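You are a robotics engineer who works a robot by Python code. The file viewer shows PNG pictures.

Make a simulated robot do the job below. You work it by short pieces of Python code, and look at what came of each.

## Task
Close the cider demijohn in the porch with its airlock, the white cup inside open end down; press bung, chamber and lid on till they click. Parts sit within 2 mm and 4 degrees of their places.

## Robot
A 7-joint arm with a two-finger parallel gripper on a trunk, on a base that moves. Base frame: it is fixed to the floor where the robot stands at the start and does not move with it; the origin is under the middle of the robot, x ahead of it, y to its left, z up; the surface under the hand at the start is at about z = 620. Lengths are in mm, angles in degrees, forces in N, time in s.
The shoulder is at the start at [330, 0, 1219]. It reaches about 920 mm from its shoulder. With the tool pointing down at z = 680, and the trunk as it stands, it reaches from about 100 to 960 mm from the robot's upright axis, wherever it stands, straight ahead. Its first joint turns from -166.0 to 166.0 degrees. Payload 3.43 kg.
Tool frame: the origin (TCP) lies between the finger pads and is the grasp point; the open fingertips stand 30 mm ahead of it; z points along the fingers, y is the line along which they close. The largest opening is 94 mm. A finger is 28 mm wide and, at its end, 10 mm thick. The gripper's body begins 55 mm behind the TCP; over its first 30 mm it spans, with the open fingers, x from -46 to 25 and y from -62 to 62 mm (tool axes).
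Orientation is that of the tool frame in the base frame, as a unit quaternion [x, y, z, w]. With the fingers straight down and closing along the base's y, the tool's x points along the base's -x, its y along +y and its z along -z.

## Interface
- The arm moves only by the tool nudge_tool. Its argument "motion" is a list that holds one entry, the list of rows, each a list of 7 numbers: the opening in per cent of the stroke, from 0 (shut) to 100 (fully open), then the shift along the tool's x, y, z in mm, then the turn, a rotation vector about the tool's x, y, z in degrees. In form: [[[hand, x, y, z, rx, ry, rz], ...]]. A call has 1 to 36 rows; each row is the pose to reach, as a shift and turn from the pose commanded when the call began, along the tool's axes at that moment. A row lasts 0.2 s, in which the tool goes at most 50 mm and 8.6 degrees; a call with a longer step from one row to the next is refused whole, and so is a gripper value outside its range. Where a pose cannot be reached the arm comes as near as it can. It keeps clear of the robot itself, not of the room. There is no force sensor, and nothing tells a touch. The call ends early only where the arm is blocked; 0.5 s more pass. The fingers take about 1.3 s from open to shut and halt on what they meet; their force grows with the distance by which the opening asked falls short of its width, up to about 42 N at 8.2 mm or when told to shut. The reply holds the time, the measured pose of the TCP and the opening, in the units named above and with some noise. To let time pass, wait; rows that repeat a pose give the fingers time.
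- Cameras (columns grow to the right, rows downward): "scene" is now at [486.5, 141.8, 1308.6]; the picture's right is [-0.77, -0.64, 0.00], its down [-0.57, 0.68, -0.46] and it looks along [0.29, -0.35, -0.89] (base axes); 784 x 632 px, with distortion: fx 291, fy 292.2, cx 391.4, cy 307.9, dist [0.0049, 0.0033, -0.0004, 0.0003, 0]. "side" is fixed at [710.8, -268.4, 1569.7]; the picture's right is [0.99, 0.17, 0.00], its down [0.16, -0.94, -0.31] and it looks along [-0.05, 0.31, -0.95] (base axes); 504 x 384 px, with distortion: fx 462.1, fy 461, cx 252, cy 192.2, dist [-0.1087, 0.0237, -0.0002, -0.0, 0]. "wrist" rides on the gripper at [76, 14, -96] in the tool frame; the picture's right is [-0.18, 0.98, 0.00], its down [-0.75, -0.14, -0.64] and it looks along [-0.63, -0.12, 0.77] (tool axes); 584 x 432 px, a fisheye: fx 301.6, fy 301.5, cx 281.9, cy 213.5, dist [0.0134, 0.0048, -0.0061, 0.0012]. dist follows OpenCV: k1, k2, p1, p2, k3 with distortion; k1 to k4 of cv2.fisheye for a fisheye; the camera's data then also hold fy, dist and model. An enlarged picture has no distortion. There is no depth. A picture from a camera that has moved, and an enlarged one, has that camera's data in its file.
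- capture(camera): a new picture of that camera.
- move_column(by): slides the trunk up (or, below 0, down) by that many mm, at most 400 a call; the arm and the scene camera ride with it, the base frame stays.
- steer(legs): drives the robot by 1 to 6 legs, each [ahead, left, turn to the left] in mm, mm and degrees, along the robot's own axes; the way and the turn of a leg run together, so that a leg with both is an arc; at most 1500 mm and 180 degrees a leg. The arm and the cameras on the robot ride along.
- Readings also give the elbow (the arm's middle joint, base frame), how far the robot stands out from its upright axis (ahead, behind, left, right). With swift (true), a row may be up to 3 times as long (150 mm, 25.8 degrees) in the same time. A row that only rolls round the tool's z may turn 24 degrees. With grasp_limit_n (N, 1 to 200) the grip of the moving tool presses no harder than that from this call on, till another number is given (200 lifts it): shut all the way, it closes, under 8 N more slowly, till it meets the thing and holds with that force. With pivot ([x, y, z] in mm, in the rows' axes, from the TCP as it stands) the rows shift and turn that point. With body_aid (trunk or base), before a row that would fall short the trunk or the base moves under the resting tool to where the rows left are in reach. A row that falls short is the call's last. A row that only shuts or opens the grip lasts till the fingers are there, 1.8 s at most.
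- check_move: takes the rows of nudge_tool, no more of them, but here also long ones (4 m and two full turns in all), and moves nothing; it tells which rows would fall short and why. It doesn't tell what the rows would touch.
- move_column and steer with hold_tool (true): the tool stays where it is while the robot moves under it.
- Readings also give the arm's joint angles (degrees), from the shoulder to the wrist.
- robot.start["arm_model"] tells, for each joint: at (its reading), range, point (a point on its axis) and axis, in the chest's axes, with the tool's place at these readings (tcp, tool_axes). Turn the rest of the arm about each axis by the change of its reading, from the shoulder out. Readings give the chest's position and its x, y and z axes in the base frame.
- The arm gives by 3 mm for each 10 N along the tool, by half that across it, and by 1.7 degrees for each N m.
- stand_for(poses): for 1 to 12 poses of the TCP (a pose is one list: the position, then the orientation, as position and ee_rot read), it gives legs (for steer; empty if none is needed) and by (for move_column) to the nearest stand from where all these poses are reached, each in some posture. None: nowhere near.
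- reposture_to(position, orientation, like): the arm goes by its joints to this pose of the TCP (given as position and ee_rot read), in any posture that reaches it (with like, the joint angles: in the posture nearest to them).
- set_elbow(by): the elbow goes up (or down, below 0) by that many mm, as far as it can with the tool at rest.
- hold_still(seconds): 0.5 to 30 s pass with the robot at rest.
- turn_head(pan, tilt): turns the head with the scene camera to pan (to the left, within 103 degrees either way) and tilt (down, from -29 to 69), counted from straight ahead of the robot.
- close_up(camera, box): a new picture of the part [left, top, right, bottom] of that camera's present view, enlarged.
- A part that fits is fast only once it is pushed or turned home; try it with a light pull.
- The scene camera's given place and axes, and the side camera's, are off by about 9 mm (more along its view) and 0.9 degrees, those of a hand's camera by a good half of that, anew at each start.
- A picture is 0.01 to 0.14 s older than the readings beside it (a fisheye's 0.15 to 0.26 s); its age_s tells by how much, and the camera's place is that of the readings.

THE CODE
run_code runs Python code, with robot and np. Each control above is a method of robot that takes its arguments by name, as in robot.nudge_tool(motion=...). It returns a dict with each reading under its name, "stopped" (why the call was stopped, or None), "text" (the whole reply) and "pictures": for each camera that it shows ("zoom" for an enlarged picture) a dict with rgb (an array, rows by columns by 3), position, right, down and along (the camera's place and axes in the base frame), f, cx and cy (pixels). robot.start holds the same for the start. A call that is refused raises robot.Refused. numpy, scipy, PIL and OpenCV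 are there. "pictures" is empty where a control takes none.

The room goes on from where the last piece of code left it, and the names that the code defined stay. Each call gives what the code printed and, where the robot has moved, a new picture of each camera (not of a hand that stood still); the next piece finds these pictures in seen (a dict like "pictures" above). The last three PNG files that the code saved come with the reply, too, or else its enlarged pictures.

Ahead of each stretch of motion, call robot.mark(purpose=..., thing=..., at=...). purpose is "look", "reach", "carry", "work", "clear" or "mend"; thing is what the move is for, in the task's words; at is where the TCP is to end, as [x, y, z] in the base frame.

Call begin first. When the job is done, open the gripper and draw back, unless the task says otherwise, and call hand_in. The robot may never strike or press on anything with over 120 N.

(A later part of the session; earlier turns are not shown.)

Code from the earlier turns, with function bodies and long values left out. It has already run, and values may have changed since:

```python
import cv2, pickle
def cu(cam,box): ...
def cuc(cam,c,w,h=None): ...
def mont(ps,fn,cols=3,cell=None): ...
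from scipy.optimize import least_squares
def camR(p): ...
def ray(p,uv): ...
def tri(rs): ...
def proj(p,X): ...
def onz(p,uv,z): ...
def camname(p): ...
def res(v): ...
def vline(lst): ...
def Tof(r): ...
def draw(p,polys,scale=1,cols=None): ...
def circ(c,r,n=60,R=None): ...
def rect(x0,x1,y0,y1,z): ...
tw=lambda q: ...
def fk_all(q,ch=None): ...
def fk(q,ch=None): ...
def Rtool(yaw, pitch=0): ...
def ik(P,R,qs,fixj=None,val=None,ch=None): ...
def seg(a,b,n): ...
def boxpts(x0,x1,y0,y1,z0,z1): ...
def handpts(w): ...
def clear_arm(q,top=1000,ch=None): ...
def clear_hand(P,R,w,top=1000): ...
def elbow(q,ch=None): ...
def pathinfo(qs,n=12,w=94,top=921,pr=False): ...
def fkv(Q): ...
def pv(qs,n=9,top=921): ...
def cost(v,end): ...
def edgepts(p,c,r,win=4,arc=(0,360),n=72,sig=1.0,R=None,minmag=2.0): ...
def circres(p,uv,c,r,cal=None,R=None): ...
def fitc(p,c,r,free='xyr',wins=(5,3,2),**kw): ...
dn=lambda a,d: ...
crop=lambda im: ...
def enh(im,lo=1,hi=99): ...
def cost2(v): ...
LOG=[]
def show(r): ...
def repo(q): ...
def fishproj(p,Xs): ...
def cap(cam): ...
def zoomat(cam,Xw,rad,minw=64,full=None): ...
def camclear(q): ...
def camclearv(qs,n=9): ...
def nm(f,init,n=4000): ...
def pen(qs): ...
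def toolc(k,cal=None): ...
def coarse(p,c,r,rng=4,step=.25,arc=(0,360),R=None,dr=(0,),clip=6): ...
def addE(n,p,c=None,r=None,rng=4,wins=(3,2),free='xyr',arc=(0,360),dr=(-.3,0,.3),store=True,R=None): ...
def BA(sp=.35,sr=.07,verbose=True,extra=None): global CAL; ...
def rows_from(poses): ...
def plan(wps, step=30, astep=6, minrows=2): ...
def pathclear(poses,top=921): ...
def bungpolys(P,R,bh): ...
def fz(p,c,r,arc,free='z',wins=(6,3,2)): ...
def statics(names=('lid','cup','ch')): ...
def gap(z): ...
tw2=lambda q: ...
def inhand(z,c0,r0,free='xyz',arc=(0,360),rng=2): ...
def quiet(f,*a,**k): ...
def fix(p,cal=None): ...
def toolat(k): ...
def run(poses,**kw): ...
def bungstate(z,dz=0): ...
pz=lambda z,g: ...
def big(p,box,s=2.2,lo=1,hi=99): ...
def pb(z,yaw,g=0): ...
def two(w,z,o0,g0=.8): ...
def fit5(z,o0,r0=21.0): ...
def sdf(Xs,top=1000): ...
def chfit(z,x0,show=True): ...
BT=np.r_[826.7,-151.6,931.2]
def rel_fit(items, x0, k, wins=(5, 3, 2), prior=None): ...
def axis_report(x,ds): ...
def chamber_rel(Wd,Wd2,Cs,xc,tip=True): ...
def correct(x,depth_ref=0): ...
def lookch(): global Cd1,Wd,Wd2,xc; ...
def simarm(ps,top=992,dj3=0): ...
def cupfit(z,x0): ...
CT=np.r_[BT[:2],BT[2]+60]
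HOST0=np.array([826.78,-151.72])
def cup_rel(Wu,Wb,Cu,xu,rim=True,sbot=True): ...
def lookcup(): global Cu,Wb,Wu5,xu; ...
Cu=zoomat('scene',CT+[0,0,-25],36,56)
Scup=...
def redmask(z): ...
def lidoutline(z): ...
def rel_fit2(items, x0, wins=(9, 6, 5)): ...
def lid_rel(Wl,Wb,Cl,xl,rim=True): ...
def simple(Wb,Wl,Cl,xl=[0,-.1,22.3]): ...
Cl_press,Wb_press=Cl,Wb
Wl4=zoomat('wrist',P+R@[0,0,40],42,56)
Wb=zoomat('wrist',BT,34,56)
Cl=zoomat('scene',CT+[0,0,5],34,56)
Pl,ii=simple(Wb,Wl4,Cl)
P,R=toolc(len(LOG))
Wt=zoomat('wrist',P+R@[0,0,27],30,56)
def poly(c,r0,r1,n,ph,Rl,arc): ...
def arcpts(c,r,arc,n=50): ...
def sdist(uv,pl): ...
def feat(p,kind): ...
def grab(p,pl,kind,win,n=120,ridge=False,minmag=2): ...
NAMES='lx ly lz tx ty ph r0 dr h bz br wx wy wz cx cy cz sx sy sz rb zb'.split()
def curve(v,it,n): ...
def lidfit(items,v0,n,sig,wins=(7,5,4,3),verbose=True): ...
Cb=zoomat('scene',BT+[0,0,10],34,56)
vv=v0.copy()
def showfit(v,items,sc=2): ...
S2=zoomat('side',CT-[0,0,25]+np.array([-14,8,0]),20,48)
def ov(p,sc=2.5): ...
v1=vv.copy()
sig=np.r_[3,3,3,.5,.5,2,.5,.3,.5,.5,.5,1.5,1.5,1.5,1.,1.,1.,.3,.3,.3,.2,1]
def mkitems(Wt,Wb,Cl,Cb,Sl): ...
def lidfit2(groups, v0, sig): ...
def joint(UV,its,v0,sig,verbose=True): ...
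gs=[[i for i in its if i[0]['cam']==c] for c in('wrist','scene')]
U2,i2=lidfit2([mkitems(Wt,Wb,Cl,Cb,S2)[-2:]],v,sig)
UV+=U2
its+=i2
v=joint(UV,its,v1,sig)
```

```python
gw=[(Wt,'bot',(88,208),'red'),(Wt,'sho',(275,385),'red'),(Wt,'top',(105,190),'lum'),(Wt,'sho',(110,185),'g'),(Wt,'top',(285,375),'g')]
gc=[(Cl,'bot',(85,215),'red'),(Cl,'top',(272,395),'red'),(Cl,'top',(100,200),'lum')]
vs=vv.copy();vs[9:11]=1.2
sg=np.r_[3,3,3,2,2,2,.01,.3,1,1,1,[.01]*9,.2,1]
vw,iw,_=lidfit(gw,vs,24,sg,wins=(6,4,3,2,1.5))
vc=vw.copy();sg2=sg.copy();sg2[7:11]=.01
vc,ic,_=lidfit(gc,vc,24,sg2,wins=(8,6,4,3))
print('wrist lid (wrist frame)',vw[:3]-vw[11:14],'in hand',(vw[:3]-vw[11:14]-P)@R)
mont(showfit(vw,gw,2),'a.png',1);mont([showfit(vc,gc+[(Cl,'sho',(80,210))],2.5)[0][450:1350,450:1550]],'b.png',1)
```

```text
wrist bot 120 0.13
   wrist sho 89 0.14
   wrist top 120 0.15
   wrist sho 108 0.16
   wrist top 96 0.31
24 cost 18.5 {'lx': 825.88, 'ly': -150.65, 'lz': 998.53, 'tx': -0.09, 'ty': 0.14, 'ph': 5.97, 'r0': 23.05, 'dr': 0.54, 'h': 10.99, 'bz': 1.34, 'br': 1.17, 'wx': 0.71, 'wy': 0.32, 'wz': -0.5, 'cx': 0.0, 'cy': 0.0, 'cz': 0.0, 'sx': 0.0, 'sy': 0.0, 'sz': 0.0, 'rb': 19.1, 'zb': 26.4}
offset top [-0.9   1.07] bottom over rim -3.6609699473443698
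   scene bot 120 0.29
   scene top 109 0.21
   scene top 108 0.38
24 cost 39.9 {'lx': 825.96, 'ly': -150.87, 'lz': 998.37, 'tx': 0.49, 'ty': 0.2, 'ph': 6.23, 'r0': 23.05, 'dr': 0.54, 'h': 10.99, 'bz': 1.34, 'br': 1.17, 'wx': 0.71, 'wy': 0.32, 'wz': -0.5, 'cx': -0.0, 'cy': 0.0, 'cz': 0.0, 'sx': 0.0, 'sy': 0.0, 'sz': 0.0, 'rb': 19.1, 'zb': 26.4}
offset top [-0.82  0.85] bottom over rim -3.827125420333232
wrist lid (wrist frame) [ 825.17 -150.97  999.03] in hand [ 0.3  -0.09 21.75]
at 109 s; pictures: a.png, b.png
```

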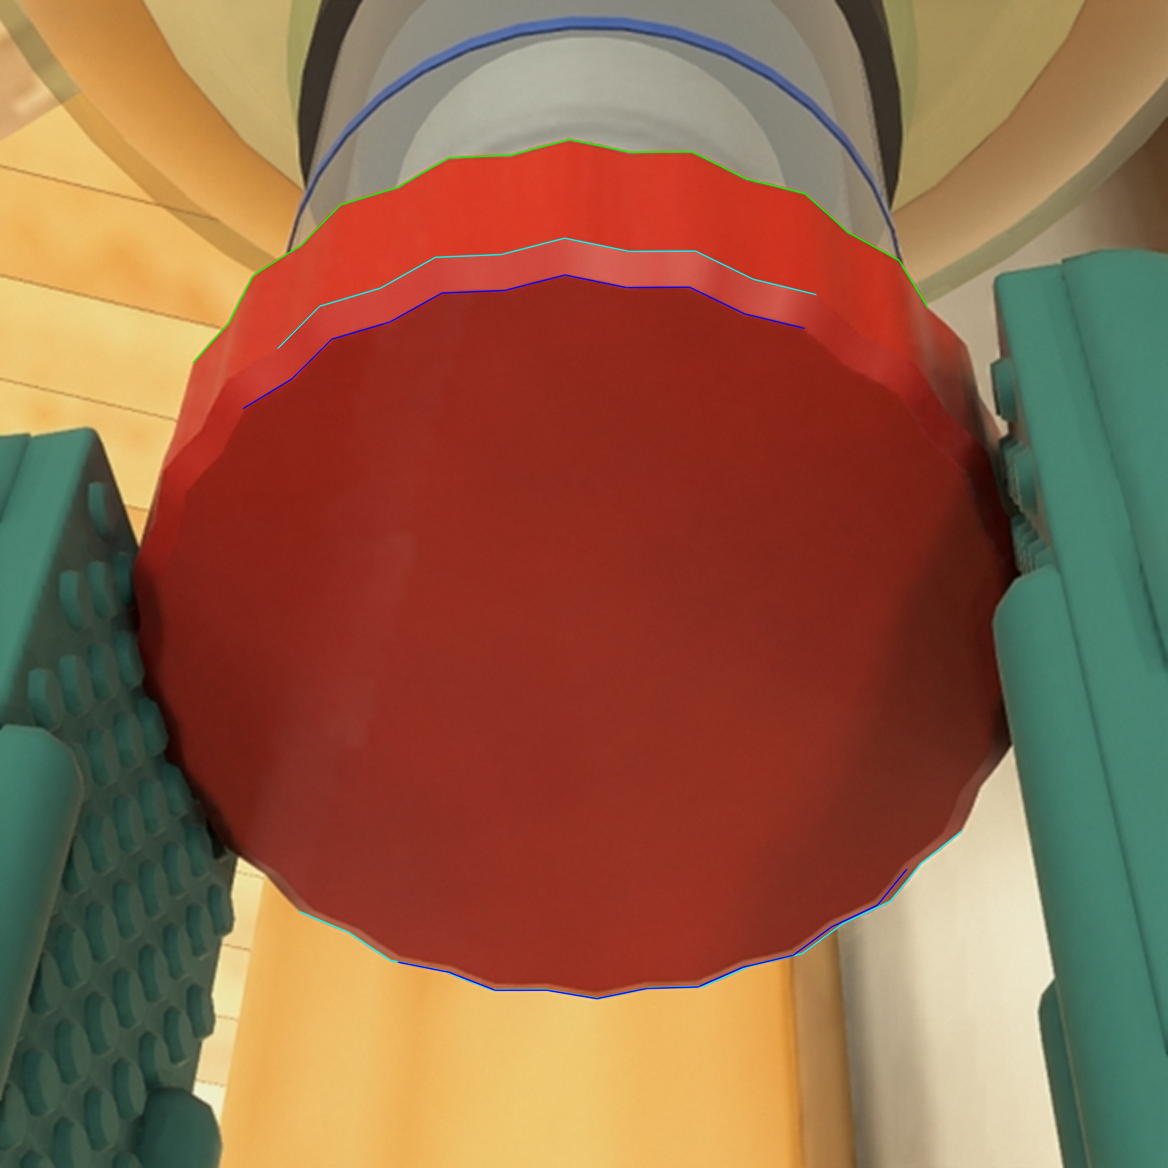

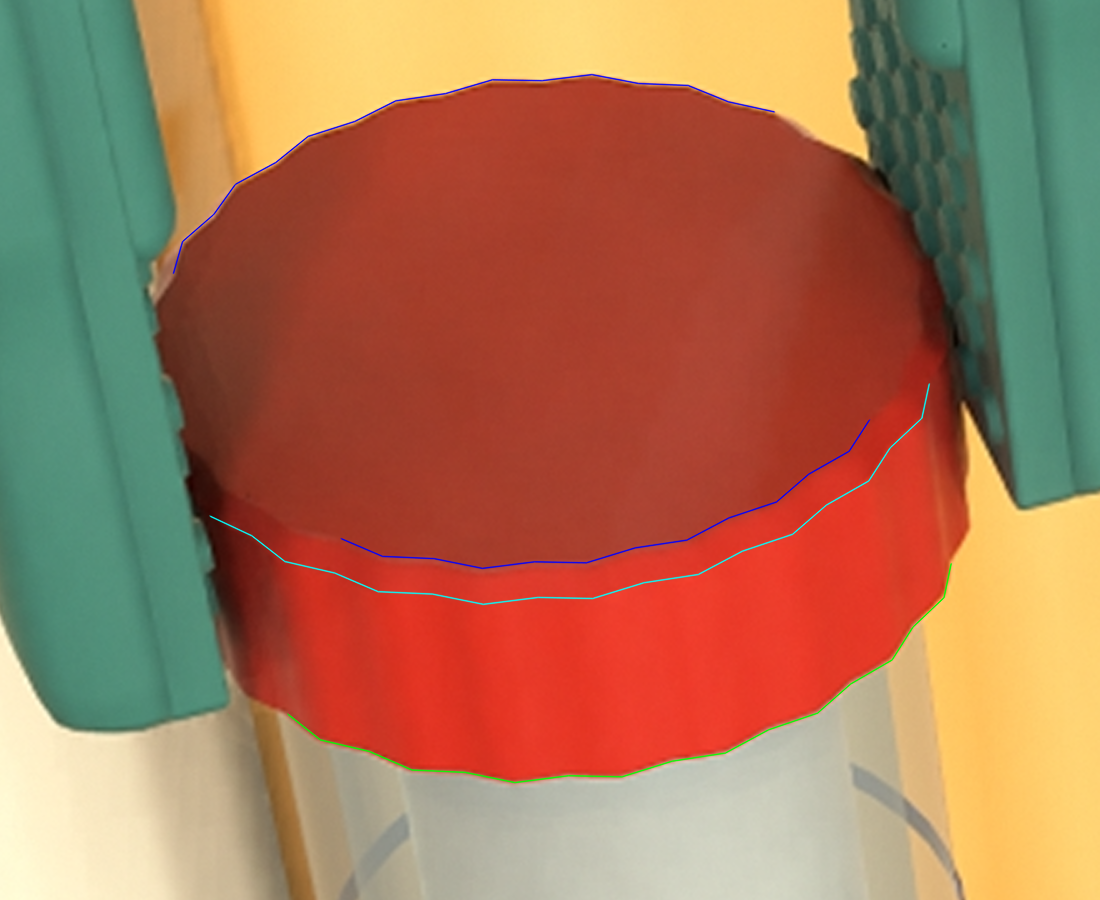

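```python
robot.mark(purpose='mend',thing='lid',at=[825.4,-149.55,1020])
A=np.array([825.4,-149.55,0])
r=run([pz(z,0) for z in (1023,1028,1031.5,1031,1029.5,1028.2,1027.2,1026.2,1025.2,1024.2,1023.2,1022.2)])
VREF=v.copy()
def measure():
    global P,R,Wl4,Wb,Cl,S2,Pl
    P,R=toolc(len(LOG))
    Wl4=zoomat('wrist',P+R@[0,0,40],42,56);Wb=zoomat('wrist',BT,34,56);Cl=zoomat('scene',CT+[0,0,5],34,56);S2=zoomat('side',CT-[0,0,25]+np.array([-14,8,0]),20,48)
    Pl,ii=simple(Wb,Wl4,Cl);Pc=Pl+[.49,-.57,-.2];print('corrected offset',Pc[:2]-HOST0)
    w=vv.copy();w[:3]=Pc;w[6:11]=[22.67,.53,10.8,1.2,1.2]
    a=showfit(w,[(S2,'bot',(135,190)),(S2,'sho',(125,175)),(S2,'bb',(150,270))],2.5)[0][150:790,300:900]
    mont(ii+[a],'a.png',3);return w
w=measure()
```

```text
{'stopped': None, 'time_s': 112.0, 'position': [824.5, -150.0, 1022.2], 'ee_rot': [0.258, 0.966, -0.001, -0.001], 'width': 44.4, 'joint angles': [64.2, 88.0, -85.6, 110.7, 89.7, -94.9, 76.4], 'elbow': [522.8, -318.2, 1197.1], 'chest position': [329.9, 0.8, 1210.3]}
cmd [ 825.4  -149.55 1022.2 ] fk-cmd [-0.87 -1.38  0.53] [-0.02  0.05  0.02] arm clear [187. 103. 123.] scenecam [ 486.5  141.6 1300.3] pitch -0.0002
shw [ 1.4   0.14 -0.5 ] lid [ 825.86 -150.89  999.93] offset [-0.92  0.83] bottom above rim -2.265058494679124
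corrected offset [-0.43  0.26]
at 112 s; pictures: scene, wrist, side
```

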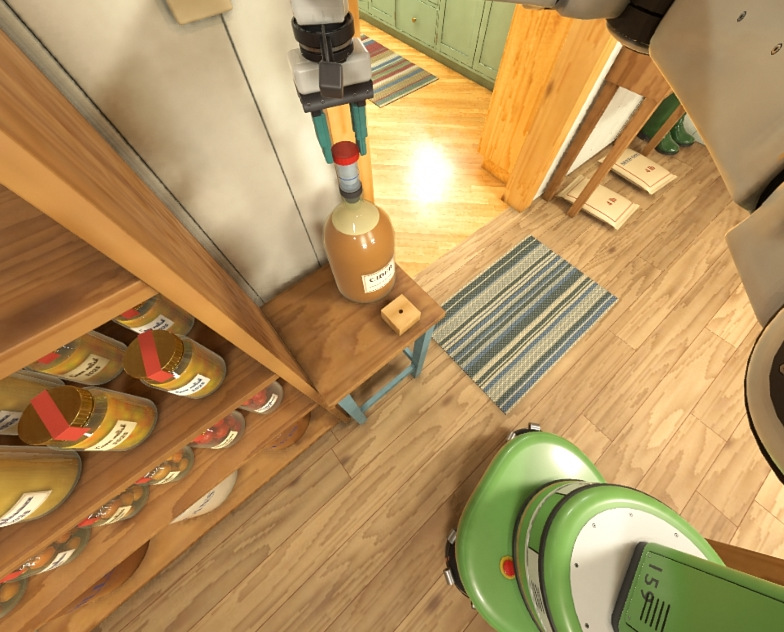

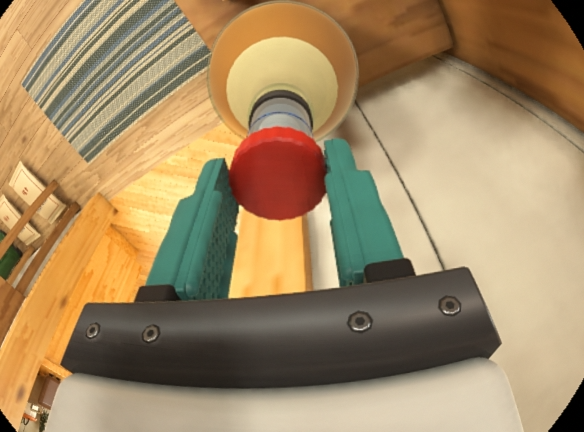

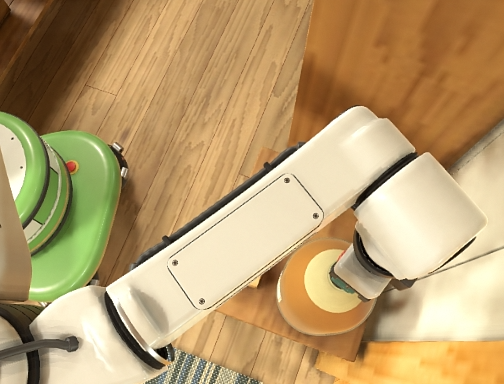

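View /workdir/runs/start0/a.png

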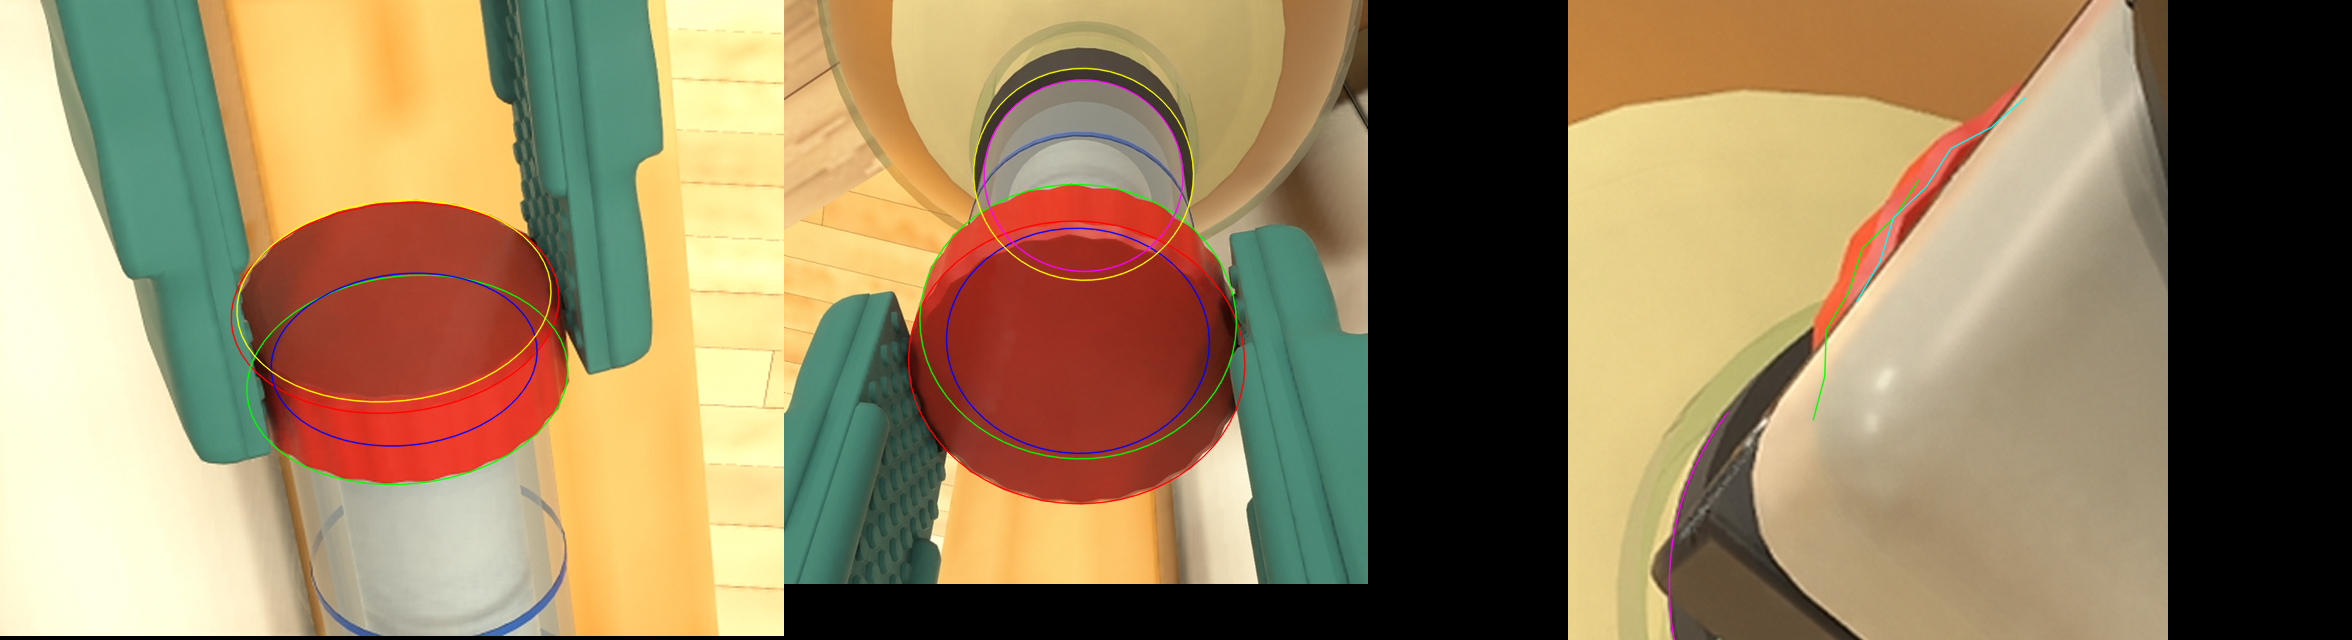

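```python
def meas2(Pg,show=True):
    global Cl,Cb,S2
    Cl=zoomat('scene',CT+[0,0,5],34,56);Cb=zoomat('scene',BT+[0,0,10],34,56);S2=zoomat('side',CT-[0,0,25]+np.array([-14,8,0]),20,48)
    return meas3(Pg,Cl,Cb,S2,show)
def meas3(Pg,Cl,Cb,S2,show=True):
    v0=np.r_[Pg,0,0,6.1,22.67,.53,10.8,1.2,1.2,0,0,0,0,0,0,0,0,0,19.1,26.5]
    sg=np.r_[3,3,3,.3,.3,1,[.01]*5,.01,.01,.01,.7,.7,.7,.15,.15,.15,.1,.3]
    gc=[(Cl,'bot',(85,215),'red'),(Cl,'top',(272,395),'g'),(Cb,'blue',(60,230),'blue'),(Cb,'bb',(80,200),'lum'),(Cb,'cb',(80,200),'lum')]
    gs=[(S2,'bot',(145,178),'red')]
    v=v0.copy()
    for w in (10,7,4,3):
        its=gc+gs;UV=[grab(it[0],curve(v,it,24),it[3],w+(3 if it[1]=='blue' else 0),n=60,ridge=it[1]=='blue') for it in its]
        f=lambda v:np.concatenate([sdist(uv,curve(v,it,24)) for uv,it in zip(UV,its) if len(uv)]+[(v-v0)/sg])
        v=least_squares(f,v,loss='soft_l1',f_scale=.7).x
    print([(it[0]['cam'],it[1],len(uv),np.median(abs(sdist(uv,curve(v,it,24)))).round(2).item()) for uv,it in zip(UV,its) if len(uv)])
    o=v[:2]-HOST0;print('offset',o,'u,l',np.round([o@[-.757,.653],o@[.653,.757]],2),'bottom over rim',round(v[2]-v[8]-CT[2],2),'tilt',v[3:5],'ph',v[5].round(1),'scene shift',v[14:17])
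    if show:
        a=showfit(v,gs+[(S2,'sho',(125,175)),(S2,'bb',(150,270))],2.5)[0][150:790,300:900]
        mont([showfit(v,gc[:2],1)[0],a],'a.png',2)
    return v
vnow=meas2(Pl)
```

```text
[('scene', 'bot', 60, 0.29), ('scene', 'top', 60, 0.24), ('scene', 'blue', 60, 0.09), ('scene', 'bb', 60, 0.19), ('scene', 'cb', 60, 0.14), ('side', 'bot', 60, 0.1)]
offset [-1.41  1.11] u,l [ 1.79 -0.08] bottom over rim -2.48 tilt [-0.2  -0.43] ph 6.2 scene shift [ 2.46 -1.95 -2.79]
at 112 s; pictures: a.png
```

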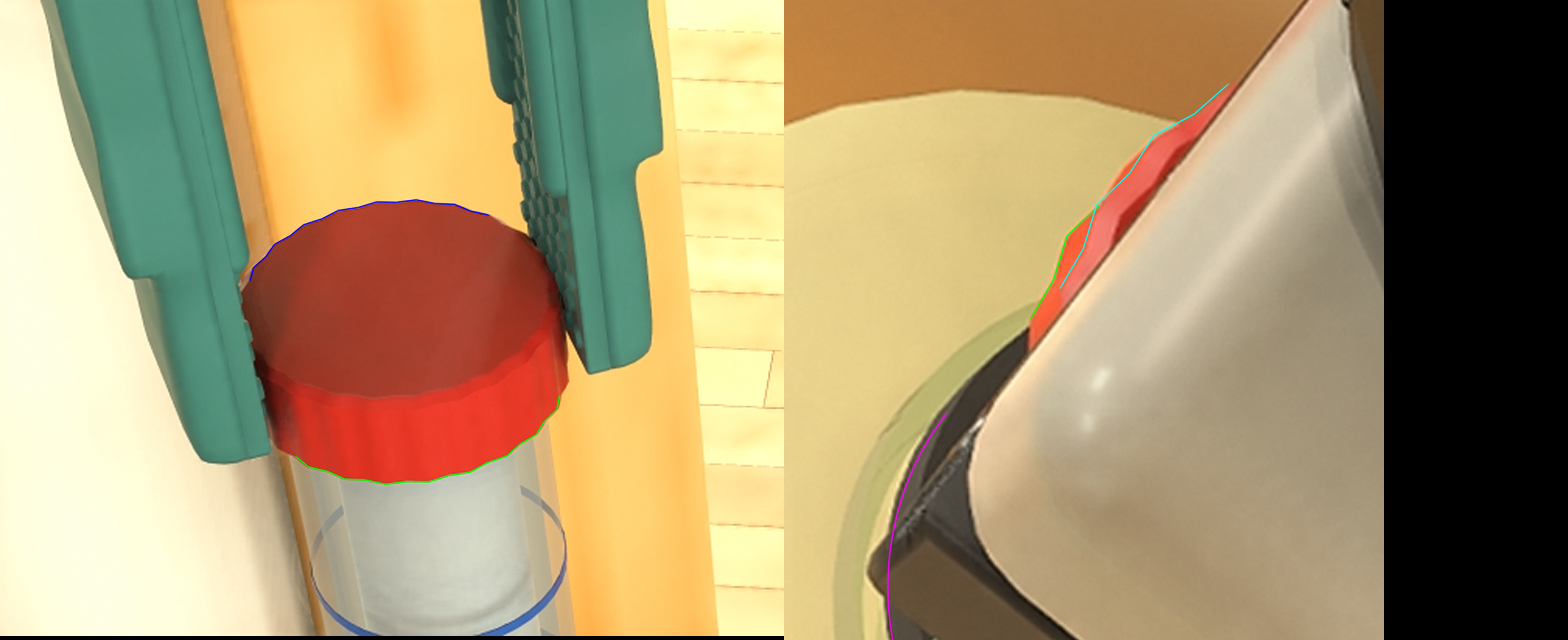

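```python
Wb_old=Wb
P,R=toolc(len(LOG))
Wl4=zoomat('wrist',P+R@[0,0,40],42,56);Wb=zoomat('wrist',BT,34,56);Wt=zoomat('wrist',P+R@[0,0,27],30,56)
Pl,ii=simple(Wb,Wl4,Cl)
print({k:(Wb_old[k],Wb[k]) for k in Wb if k in('cx','cy','f','age_s','position')})
its=mkitems(Wt,Wb,Cl,Cb,None)
v0=np.r_[Pl,0,0,6.0,23.05,.54,11,1.2,1.2,Pl-P-R@[0,-.1,22.3],0,0,0,0,0,0,19.1,26.4]
sig=np.r_[3,3,3,.5,.5,2,.5,.3,.5,.1,.1,1.5,1.5,1.5,1.,1.,1.,.3,.3,.3,.2,1]
UV,its=lidfit2([[i for i in its if i[0]['cam']==c] for c in('wrist','scene')],v0,sig)
v=joint(UV,its,v0,sig)
U2,i2=lidfit2([mkitems(Wt,Wb,Cl,Cb,S2)[-2:]],vnow,sig)
v=joint(UV+U2,its+i2,v0,sig);print('in hand',(v[:3]-v[11:14]-P)@R)
r=robot.capture(camera='side');print(r['text'][:600])
```

```text
shw [ 1.4   0.14 -0.5 ] lid [ 825.86 -150.88  999.93] offset [-0.92  0.84] bottom above rim -2.265058494679124
{'position': (array([ 766.1, -100.1, 1118.5]), array([ 766.1, -100.1, 1118.5])), 'f': (1569.2, 1569.2), 'cx': (291.4, 291.4), 'cy': (774.5, 774.5), 'age_s': (0.189, 0.189)}
[('wrist', 'bot', 120, -0.22), ('wrist', 'sho', 91, 0.15), ('wrist', 'top', 120, 0.19), ('wrist', 'sho', 110, 0.11), ('wrist', 'blue', 120, 0.14), ('wrist', 'bb', 120, -0.13), ('wrist', 'cb', 120, -0.04), ('scene', 'bot', 120, 0.15), ('scene', 'top', 105, -0.29), ('scene', 'top', 110, -0.68), ('scene', 'blue', 120, -0.09), ('scene', 'bb', 119, 0.17), ('scene', 'cb', 120, -0.08)]
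cost 54.0 {'lx': 825.98, 'ly': -151.08, 'lz': 999.97, 'tx': 0.28, 'ty': 0.05, 'ph': 6.09, 'r0': 23.17, 'dr': 0.54, 'h': 11.08, 'bz': 1.14, 'br': 1.28, 'wx': 1.5, 'wy': 0.04, 'wz': -0.44, 'cx': -0.08, 'cy': 0.18, 'cz': 0.12, 'sx': 0.0, 'sy': -0.0, 'sz': -0.0, 'rb': 19.23, 'zb': 26.86}
offset [-0.8   0.64] bottom over rim -2.31
[('wrist', 'bot', 120, -0.11), ('wrist', 'sho', 91, 0.2), ('wrist', 'top', 120, 0.23), ('wrist', 'sho', 110, 0.17), ('wrist', 'blue', 120, 0.0), ('wrist', 'bb', 120, -0.13), ('wrist', 'cb', 120, -0.18), ('scene', 'bot', 120, 0.08), ('scene', 'top', 105, -0.47), ('scene', 'top', 110, -0.88), ('scene', 'blue', 120, -0.03), ('scene', 'bb', 119, 0.15), ('scene', 'cb', 120, -0.03), ('side', 'bot', 120, -0.28), ('side', 'bb', 120, 0.29)]
cost 64.9 {'lx': 826.19, 'ly': -151.24, 'lz': 999.84, 'tx': 0.32, 'ty': -0.0, 'ph': 6.1, 'r0': 23.28, 'dr': 0.54, 'h': 11.13, 'bz': 0.98, 'br': 1.36, 'wx': 1.42, 'wy': 0.15, 'wz': 0.04, 'cx': 0.27, 'cy': -0.11, 'cz': -0.28, 'sx': 0.14, 'sy': -0.09, 'sz': -0.04, 'rb': 19.18, 'zb': 26.79}
offset [-0.59  0.48] bottom over rim -2.49
in hand [-0.46 -0.26 22.93]
taken
at 112 s; pictures: 507_zoom.png, 509_zoom.png, 511_zoom.png
```

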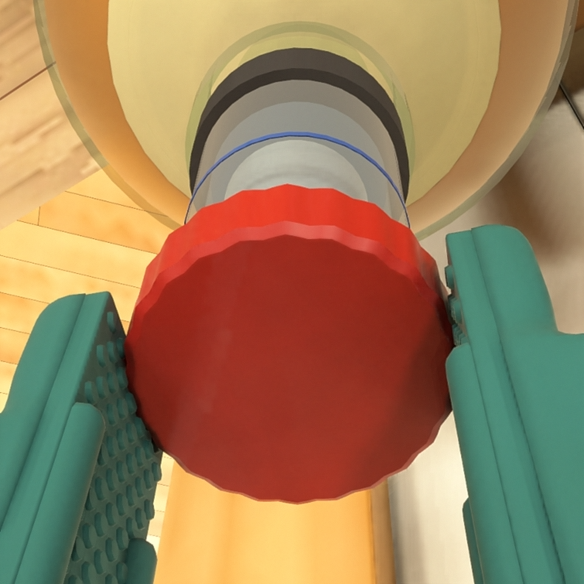

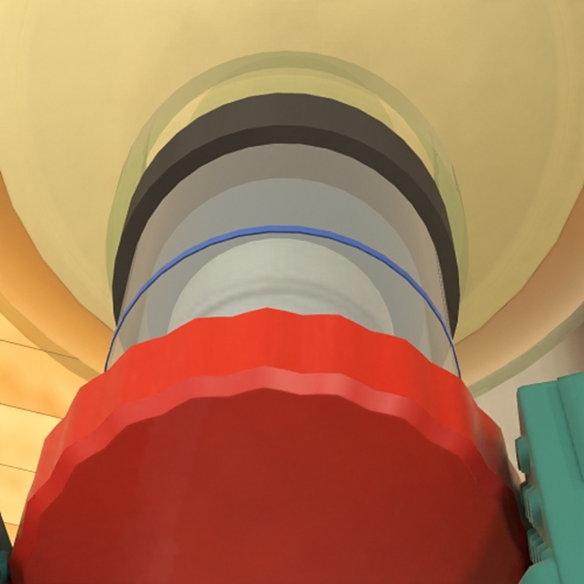

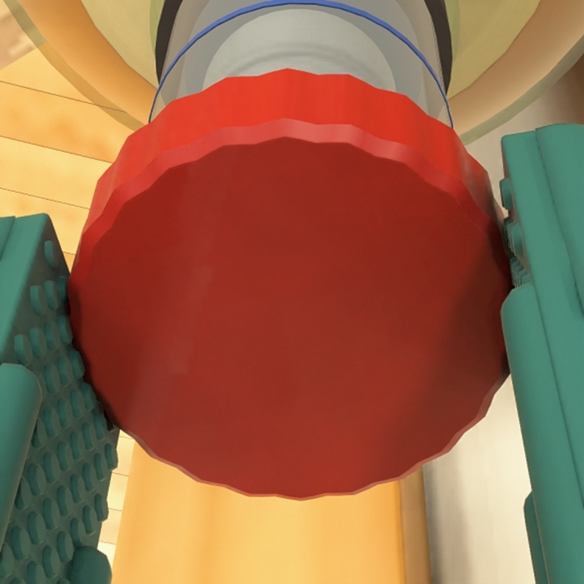

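```python
robot.mark(purpose='work',thing='lid',at=[825.8,-149.9,1016])
A=np.array([825.8,-149.9,0])
r=run([pz(z,0) for z in (1021.6,1020.8,1020,1019,1018,1017,1015.5,1013,1010,1007,1004,1001.5,1001,1001)])
def full(Pg=None):
    global P,R,Wl4,Wb,Wt,Cl,Cb,S2,Pl
    P,R=toolc(len(LOG))
    Wl4=zoomat('wrist',P+R@[0,0,40],42,56);Wb=zoomat('wrist',BT,34,56);Wt=zoomat('wrist',P+R@[0,0,27],30,56)
    Cl=zoomat('scene',CT+[0,0,5],34,56);Cb=zoomat('scene',BT+[0,0,10],34,56);S2=zoomat('side',CT-[0,0,25]+np.array([-14,8,0]),20,48)
    Pl,ii=simple(Wb,Wl4,Cl)
    v0=np.r_[Pl,0,0,6.1,23.25,.54,11.12,1.1,1.3,Pl-P-R@[0,-.1,22.3],0,0,0,0,0,0,19.2,26.8]
    sg=np.r_[3,3,3,.5,.5,2,.02,.02,.02,.05,.05,1.5,1.5,1.5,1.,1.,1.,.3,.3,.3,.02,.05]
    its=mkitems(Wt,Wb,Cl,Cb,S2)
    UV,its=lidfit2([[i for i in its if i[0]['cam']==c] for c in('wrist','scene','side')],v0,sg)
    v=joint(UV,its,v0,sg);print('in hand',(v[:3]-v[11:14]-P)@R)
    a=showfit(v,[i for i in its if i[0] is S2],2.5)[0][150:790,300:900]
    mont([showfit(v,[i for i in its if i[0] is Cl],1)[0],showfit(v,[i for i in its if i[0] is Wt],1)[0],a],'a.png',3);return v
v60=full()
```

```text
{'stopped': None, 'time_s': 115.0, 'position': [826.3, -152.1, 1013.4], 'ee_rot': [0.257, 0.966, -0.002, 0.004], 'width': 44.2, 'joint angles': [64.1, 87.0, -86.4, 110.7, 88.1, -94.5, 76.1], 'elbow': [524.4, -318.4, 1193.5], 'chest position': [329.1, -0.2, 1209.3]}
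cmd [ 825.8 -149.9 1001. ] fk-cmd [-0.52 -1.03 12.92] [-0.28 -0.27  0.33] arm clear [186. 103. 113.] scenecam [ 485.6  141.7 1300.7] pitch 0.0006
shw [ 1.82 -0.63 -0.5 ] lid [ 827.16 -151.76  991.12] offset [ 0.38 -0.04] bottom above rim -11.082659431973866
[('wrist', 'bot', 120, -0.06), ('wrist', 'sho', 102, 0.05), ('wrist', 'top', 86, 0.23), ('wrist', 'sho', 97, -0.05), ('wrist', 'blue', 120, 0.03), ('wrist', 'bb', 120, 0.02), ('wrist', 'cb', 120, -0.06), ('scene', 'bot', 9, 11.81), ('scene', 'top', 10, -13.43), ('scene', 'top', 59, -0.41), ('scene', 'blue', 120, -0.07), ('scene', 'bb', 119, 0.18), ('scene', 'cb', 120, -0.11), ('side', 'bot', 120, -0.03), ('side', 'bb', 120, 0.06)]
cost 159.6 {'lx': 827.17, 'ly': -151.92, 'lz': 994.0, 'tx': -0.28, 'ty': 0.16, 'ph': 3.26, 'r0': 23.24, 'dr': 0.54, 'h': 11.12, 'bz': 0.22, 'br': -0.08, 'wx': 1.79, 'wy': -0.65, 'wz': 0.09, 'cx': 0.13, 'cy': -0.1, 'cz': -0.26, 'sx': 0.03, 'sy': -0.55, 'sz': -0.07, 'rb': 19.18, 'zb': 26.82}
offset [ 0.39 -0.2 ] bottom over rim -8.32
in hand [-0.13 -0.21 20.  ]
at 115 s; pictures: scene, wrist, side
```

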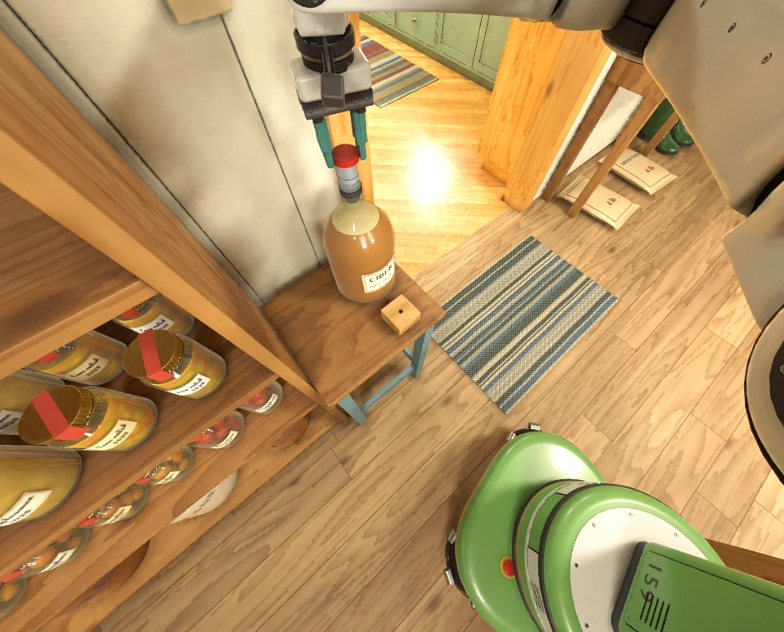

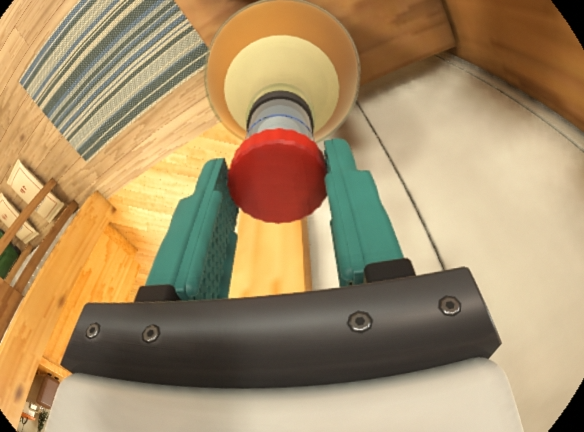

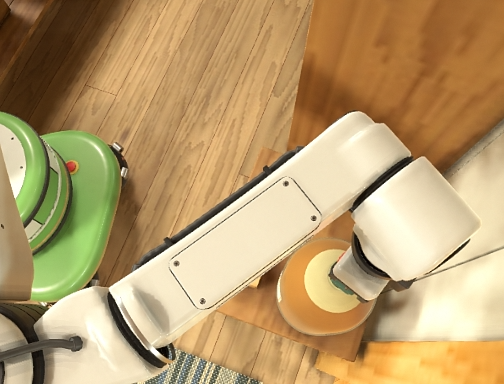

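```python
def refit(Pg,ph,show=True):
    P,R=toolc(Wt['stop'])
    shw=Pl-P-R@[0,-.1,22.3]
    v0=np.r_[Pg,0,0,ph,23.25,.54,11.12,1.1,1.3,shw,0,0,0,0,0,0,19.2,26.8]
    sg=np.r_[3,3,3,.5,.5,2,.02,.02,.02,.05,.05,1.5,1.5,1.5,1.,1.,1.,.3,.3,.3,.02,.05]
    its=mkitems(Wt,Wb,Cl,Cb,S2)
    UV,its=lidfit2([[i for i in its if i[0]['cam']==c] for c in('wrist','scene','side')],v0,sg)
    v=joint(UV,its,v0,sg);print('in hand',(v[:3]-v[11:14]-P)@R)
    a=showfit(v,[i for i in its if i[0] is S2],2.5)[0][150:790,300:900]
    mont([showfit(v,[i for i in its if i[0] is Cl],1)[0],showfit(v,[i for i in its if i[0] is Wt],1)[0],a],'a.png',3);return v
v60=refit(np.array([827,-151.8,993.6]),3.3)
```

```text
[('wrist', 'bot', 120, -0.11), ('wrist', 'sho', 102, 0.12), ('wrist', 'top', 120, 0.2), ('wrist', 'sho', 97, 0.2), ('wrist', 'blue', 120, -0.06), ('wrist', 'bb', 120, 0.02), ('wrist', 'cb', 120, -0.17), ('scene', 'bot', 120, -0.0), ('scene', 'top', 106, -0.31), ('scene', 'top', 111, -0.87), ('scene', 'blue', 120, -0.01), ('scene', 'bb', 119, 0.17), ('scene', 'cb', 120, -0.09), ('side', 'bot', 120, -0.23), ('side', 'bb', 120, 0.26)]
cost 66.2 {'lx': 827.08, 'ly': -151.85, 'lz': 994.37, 'tx': 0.14, 'ty': 0.02, 'ph': 3.26, 'r0': 23.24, 'dr': 0.54, 'h': 11.11, 'bz': 1.02, 'br': 1.34, 'wx': 1.72, 'wy': -0.58, 'wz': 0.43, 'cx': 0.24, 'cy': -0.17, 'cz': -0.37, 'sx': 0.06, 'sy': -0.33, 'sz': -0.09, 'rb': 19.15, 'zb': 26.8}
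offset [ 0.3  -0.13] bottom over rim -7.95
in hand [-0.11 -0.22 19.98]
at 115 s; pictures: none, as the robot has not moved
```

```python
A=np.array([825.6,-150.0,0])
r=run([pz(z,0) for z in (1005,1010,1013,1015,1016.3,1016.3)])
def shots():
    global P,R,Wl4,Wb,Wt,Cl,Cb,S2,Pl
    P,R=toolc(len(LOG))
    Wl4=zoomat('wrist',P+R@[0,0,40],42,56);Wb=zoomat('wrist',BT,34,56);Wt=zoomat('wrist',P+R@[0,0,25],30,56)
    Cl=zoomat('scene',CT+[0,0,5],34,56);Cb=zoomat('scene',BT+[0,0,10],34,56);S2=zoomat('side',CT-[0,0,25]+np.array([-14,8,0]),20,48)
    Pl,ii=simple(Wb,Wl4,Cl)
shots();v61=refit(Pl+[.2,-.2,2.6],3.3)
```

```text
{'stopped': None, 'time_s': 116.3, 'position': [824.9, -150.4, 1016.5], 'ee_rot': [0.258, 0.966, -0.001, -0.002], 'width': 44.0, 'joint angles': [64.0, 87.1, -85.8, 110.5, 88.8, -95.0, 76.3], 'elbow': [525.9, -316.7, 1193.2], 'chest position': [330.6, -0.1, 1209.3]}
cmd [ 825.6 -150.  1016.3] fk-cmd [ 0.24 -0.22  0.55] [0.02 0.06 0.06] arm clear [186. 102. 117.] scenecam [ 486.6  141.6 1300.3] pitch -0.0002
shw [ 1.67 -0.89 -0.5 ] lid [ 827.43 -151.19  994.05] offset [0.65 0.53] bottom above rim -8.151209542046217
[('wrist', 'bot', 120, -0.51), ('wrist', 'sho', 91, -0.04), ('wrist', 'top', 120, 0.17), ('wrist', 'sho', 97, 0.13), ('wrist', 'blue', 120, -0.07), ('wrist', 'bb', 120, 0.42), ('wrist', 'cb', 120, 0.01), ('scene', 'bot', 119, 0.21), ('scene', 'top', 104, -0.11), ('scene', 'top', 109, -0.43), ('scene', 'blue', 120, -0.04), ('scene', 'bb', 120, 0.13), ('scene', 'cb', 120, -0.2), ('side', 'bot', 120, 0.61), ('side', 'bb', 120, -0.3)]
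cost 103.6 {'lx': 827.2, 'ly': -151.32, 'lz': 997.16, 'tx': 0.39, 'ty': 0.4, 'ph': 2.01, 'r0': 23.11, 'dr': 0.53, 'h': 11.11, 'bz': 1.16, 'br': 1.25, 'wx': 1.83, 'wy': -1.21, 'wz': -1.31, 'cx': 0.0, 'cy': -0.12, 'cz': -0.25, 'sx': 0.16, 'sy': -0.22, 'sz': 0.04, 'rb': 19.13, 'zb': 26.81}
offset [0.42 0.4 ] bottom over rim -5.15
in hand [ 0.44 -0.13 18.38]
at 116 s; pictures: scene, wrist, side
```

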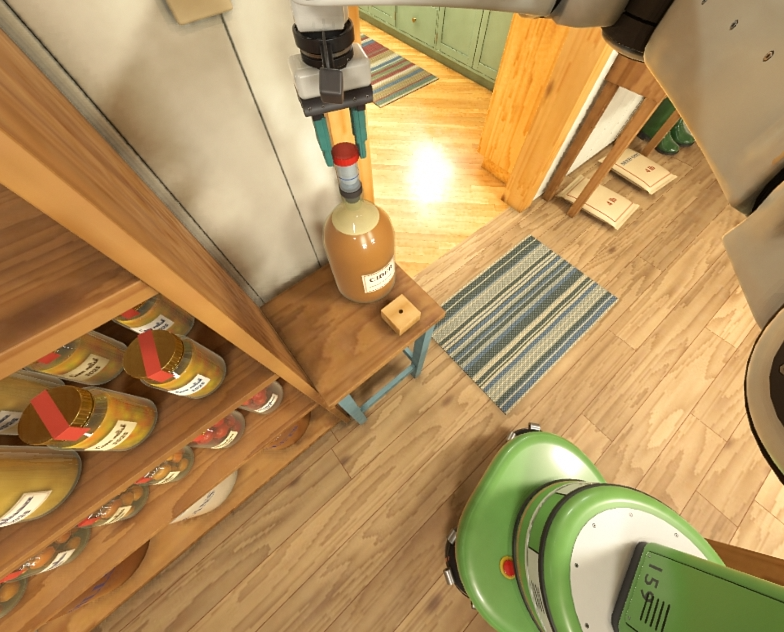

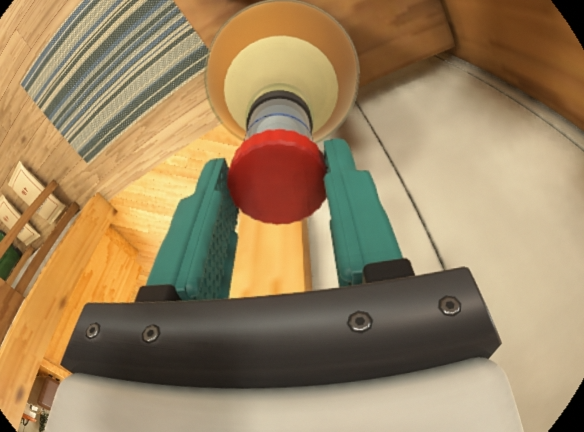

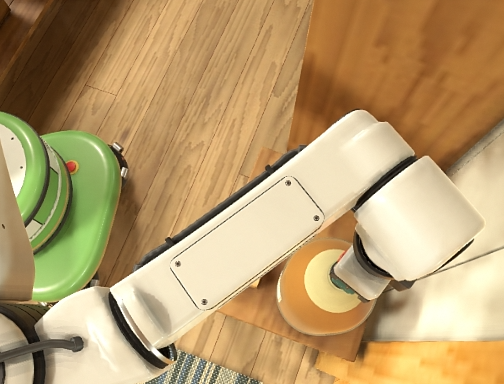

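```python
robot.mark(purpose='mend',thing='lid',at=[825.65,-149.8,1013.9])
A=np.array([825.65,-149.8,0])
r=run([pz(z,0) for z in (1020,1026,1029.5,1029,1026,1023,1021,1019.3,1017.8,1016.4,1015.2,1014.3,1013.9,1013.9)])
shots();v62=refit(Pl+[.2,-.2,2.8],2.0)
```

```text
{'stopped': None, 'time_s': 119.2, 'position': [825.3, -149.9, 1015.8], 'ee_rot': [0.258, 0.966, -0.001, -0.001], 'width': 44.0, 'joint angles': [64.1, 87.3, -86.4, 110.7, 88.7, -94.4, 76.3], 'elbow': [525.9, -314.4, 1196.9], 'chest position': [330.5, -0.1, 1209.7]}
cmd [ 825.65 -149.8  1013.9 ] fk-cmd [-0.43 -0.27  0.71] [-0.06  0.01  0.17] arm clear [186. 103. 114.] scenecam [ 486.5  141.6 1300.6] pitch -0.0001
shw [ 1.45 -1.04 -0.5 ] lid [ 826.62 -151.22  991.81] offset [-0.16  0.5 ] bottom above rim -10.385505310633675
[('wrist', 'bot', 120, -0.04), ('wrist', 'sho', 110, 0.23), ('wrist', 'top', 120, 0.26), ('wrist', 'sho', 102, 0.2), ('wrist', 'blue', 120, -0.07), ('wrist', 'bb', 120, -0.16), ('wrist', 'cb', 120, -0.23), ('scene', 'bot', 120, 0.07), ('scene', 'top', 103, -0.45), ('scene', 'top', 110, -1.1), ('scene', 'blue', 120, -0.02), ('scene', 'bb', 119, 0.13), ('scene', 'cb', 120, -0.02), ('side', 'bot', 120, -0.36), ('side', 'bb', 120, 0.44)]
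cost 68.9 {'lx': 826.59, 'ly': -151.39, 'lz': 995.69, 'tx': 0.36, 'ty': 0.23, 'ph': 2.24, 'r0': 23.26, 'dr': 0.54, 'h': 11.12, 'bz': 1.02, 'br': 1.34, 'wx': 1.37, 'wy': -1.05, 'wz': 0.3, 'cx': 0.14, 'cy': -0.24, 'cz': -0.3, 'sx': 0.04, 'sy': -0.31, 'sz': -0.1, 'rb': 19.19, 'zb': 26.78}
offset [-0.19  0.33] bottom over rim -6.63
in hand [-0.13 -0.22 19.22]
at 119 s; pictures: scene, wrist, side
```

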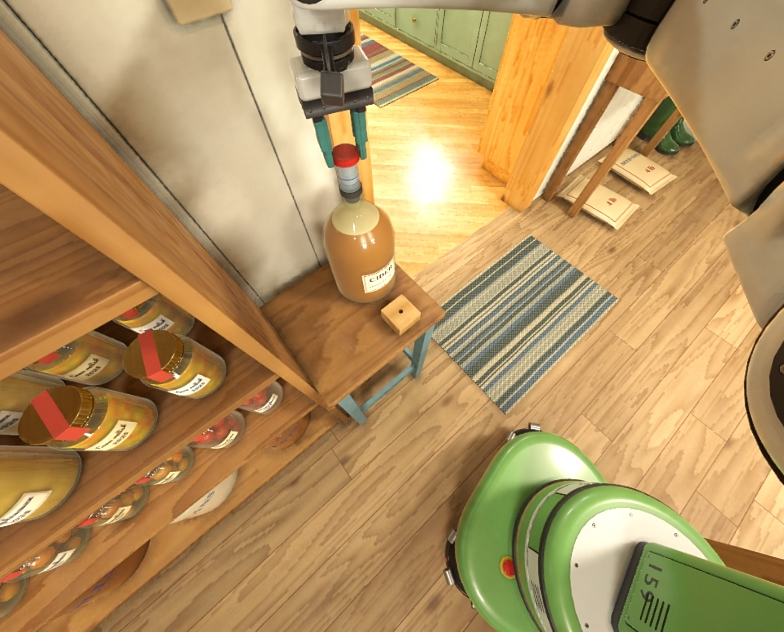

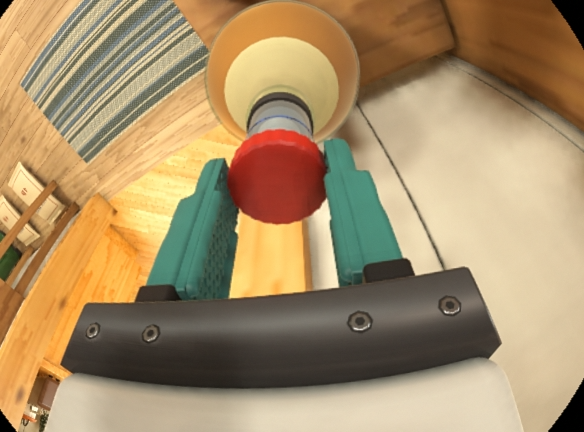

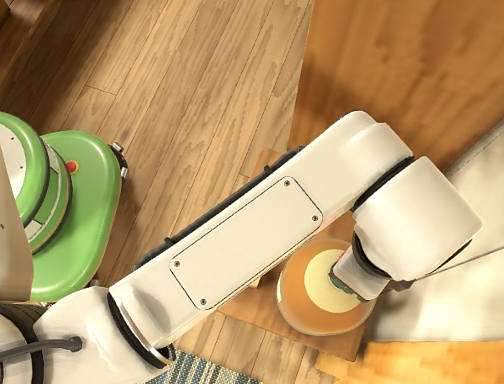

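```python
robot.mark(purpose='work',thing='lid',at=[825.7,-149.95,1013])
A=np.array([825.7,-149.95,0])
r=run([pz(z,0) for z in (1012.9,1011.9,1011.9)])
shots();v63=refit(Pl+[.2,-.2,3.4],2.2)
```

```text
{'stopped': None, 'time_s': 119.9, 'position': [825.6, -150.0, 1015.7], 'ee_rot': [0.258, 0.966, -0.001, 0.0], 'width': 44.0, 'joint angles': [64.1, 87.3, -86.4, 110.6, 88.6, -94.4, 76.3], 'elbow': [525.0, -318.8, 1194.6], 'chest position': [330.2, 0.0, 1209.8]}
cmd [ 825.7  -149.95 1011.9 ] fk-cmd [-0.22 -0.9   3.12] [-0.13 -0.07  0.07] arm clear [186. 102. 115.] scenecam [ 486.2  141.7 1300.8] pitch 0.0001
shw [ 1.22 -0.17 -0.5 ] lid [ 826.68 -151.15  992.22] offset [-0.1   0.57] bottom above rim -9.984416220051116
[('wrist', 'bot', 120, 0.11), ('wrist', 'sho', 97, 0.35), ('wrist', 'top', 120, 0.35), ('wrist', 'sho', 101, 0.21), ('wrist', 'blue', 120, -0.14), ('wrist', 'bb', 120, -0.23), ('wrist', 'cb', 120, -0.31), ('scene', 'bot', 120, 0.04), ('scene', 'top', 102, -0.58), ('scene', 'top', 114, -1.23), ('scene', 'blue', 120, 0.02), ('scene', 'bb', 119, 0.2), ('scene', 'cb', 120, -0.03), ('side', 'bot', 120, -0.7), ('side', 'bb', 120, 0.76)]
cost 102.9 {'lx': 826.83, 'ly': -151.46, 'lz': 995.49, 'tx': 0.32, 'ty': 0.1, 'ph': 2.2, 'r0': 23.26, 'dr': 0.54, 'h': 11.12, 'bz': 0.92, 'br': 1.39, 'wx': 1.24, 'wy': -0.26, 'wz': -0.14, 'cx': 0.66, 'cy': -0.72, 'cz': -0.95, 'sx': -0.03, 'sy': -0.27, 'sz': -0.19, 'rb': 19.17, 'zb': 26.78}
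offset [0.05 0.26] bottom over rim -6.84
in hand [-0.22 -0.23 19.39]
at 120 s; pictures: scene, wrist, side
```

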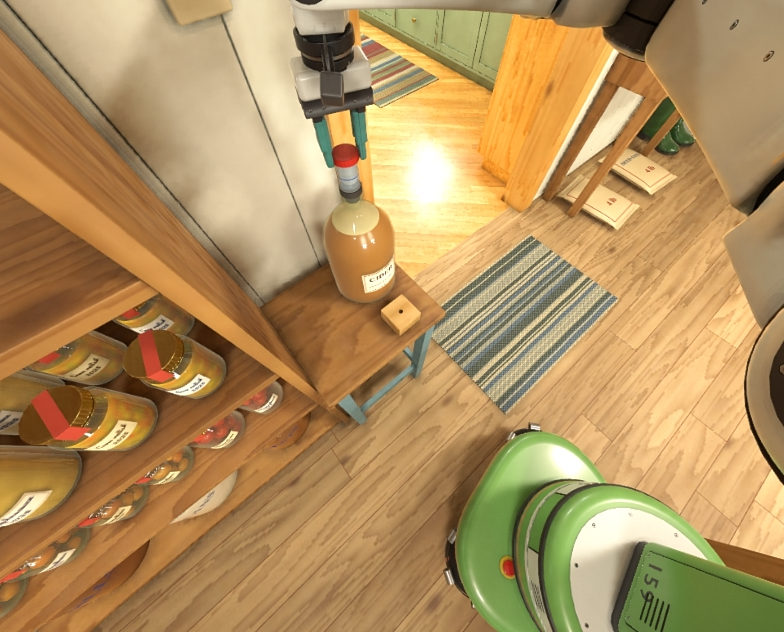

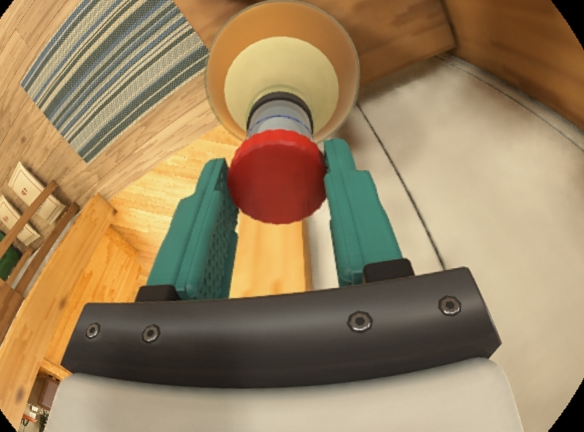

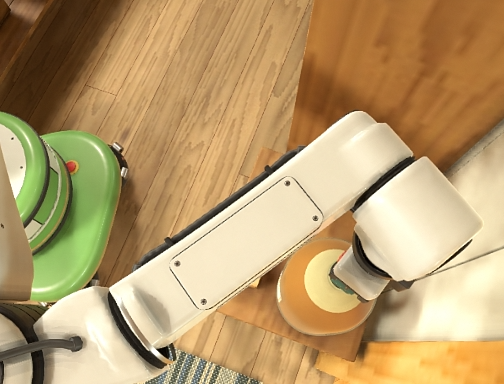

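```python
def quick(Cl,Wb,Pg,ph):
    k=Wb['stop'];P,R=toolc(k)
    v0=np.r_[Pg,0,0,ph,23.25,.54,11.12,1.05,1.33,1.3,0,0,0,0,0,0,0,0,19.18,26.8]
    sg=np.r_[3,3,3,.3,.3,2,.02,.02,.02,.05,.05,1.5,1.5,1.,.5,.5,.5,.3,.3,.3,.02,.05]
    gs=[[(Wb,'bot',(100,200),'red'),(Wb,'blue',(85,210),'blue'),(Wb,'bb',(95,205),'lum'),(Wb,'cb',(100,200),'lum')],
        [(Cl,'bot',(85,215),'red'),(Cl,'top',(272,395),'red'),(Cl,'blue',(30,100),'blue'),(Cl,'blue',(185,250),'blue')]]
    UV,its=lidfit2(gs,v0,sg);return joint(UV,its,v0,sg)
quick(Cl_press,Wb_press,np.array([826.8,-151.6,994.6]),6.1);
quick(Cl,Wb,v63[:3],2.2);
```

```text
[('wrist', 'bot', 120, 0.01), ('wrist', 'blue', 120, 0.05), ('wrist', 'bb', 120, 0.07), ('wrist', 'cb', 120, -0.11), ('scene', 'bot', 120, -0.01), ('scene', 'top', 101, -0.08), ('scene', 'blue', 120, 0.03), ('scene', 'blue', 120, -0.04)]
cost 37.7 {'lx': 827.05, 'ly': -151.82, 'lz': 994.52, 'tx': 0.14, 'ty': 0.13, 'ph': 6.17, 'r0': 23.25, 'dr': 0.54, 'h': 11.12, 'bz': 1.04, 'br': 1.33, 'wx': 1.33, 'wy': 0.16, 'wz': -0.37, 'cx': -0.54, 'cy': 0.47, 'cz': 0.38, 'sx': -0.0, 'sy': 0.0, 'sz': 0.0, 'rb': 19.14, 'zb': 26.75}
offset [ 0.27 -0.1 ] bottom over rim -7.8
[('wrist', 'bot', 120, -0.0), ('wrist', 'blue', 120, 0.0), ('wrist', 'bb', 120, -0.03), ('wrist', 'cb', 120, -0.06), ('scene', 'bot', 120, -0.01), ('scene', 'top', 104, -0.07), ('scene', 'blue', 112, 0.07), ('scene', 'blue', 120, -0.09)]
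cost 41.4 {'lx': 826.73, 'ly': -151.4, 'lz': 995.63, 'tx': 0.27, 'ty': 0.29, 'ph': 2.17, 'r0': 23.25, 'dr': 0.54, 'h': 11.12, 'bz': 1.05, 'br': 1.33, 'wx': 1.23, 'wy': -0.27, 'wz': -0.24, 'cx': -0.53, 'cy': 0.23, 'cz': 0.29, 'sx': 0.0, 'sy': 0.0, 'sz': 0.0, 'rb': 19.16, 'zb': 26.69}
offset [-0.05  0.32] bottom over rim -6.69
at 120 s; pictures: none, as the robot has not moved
```

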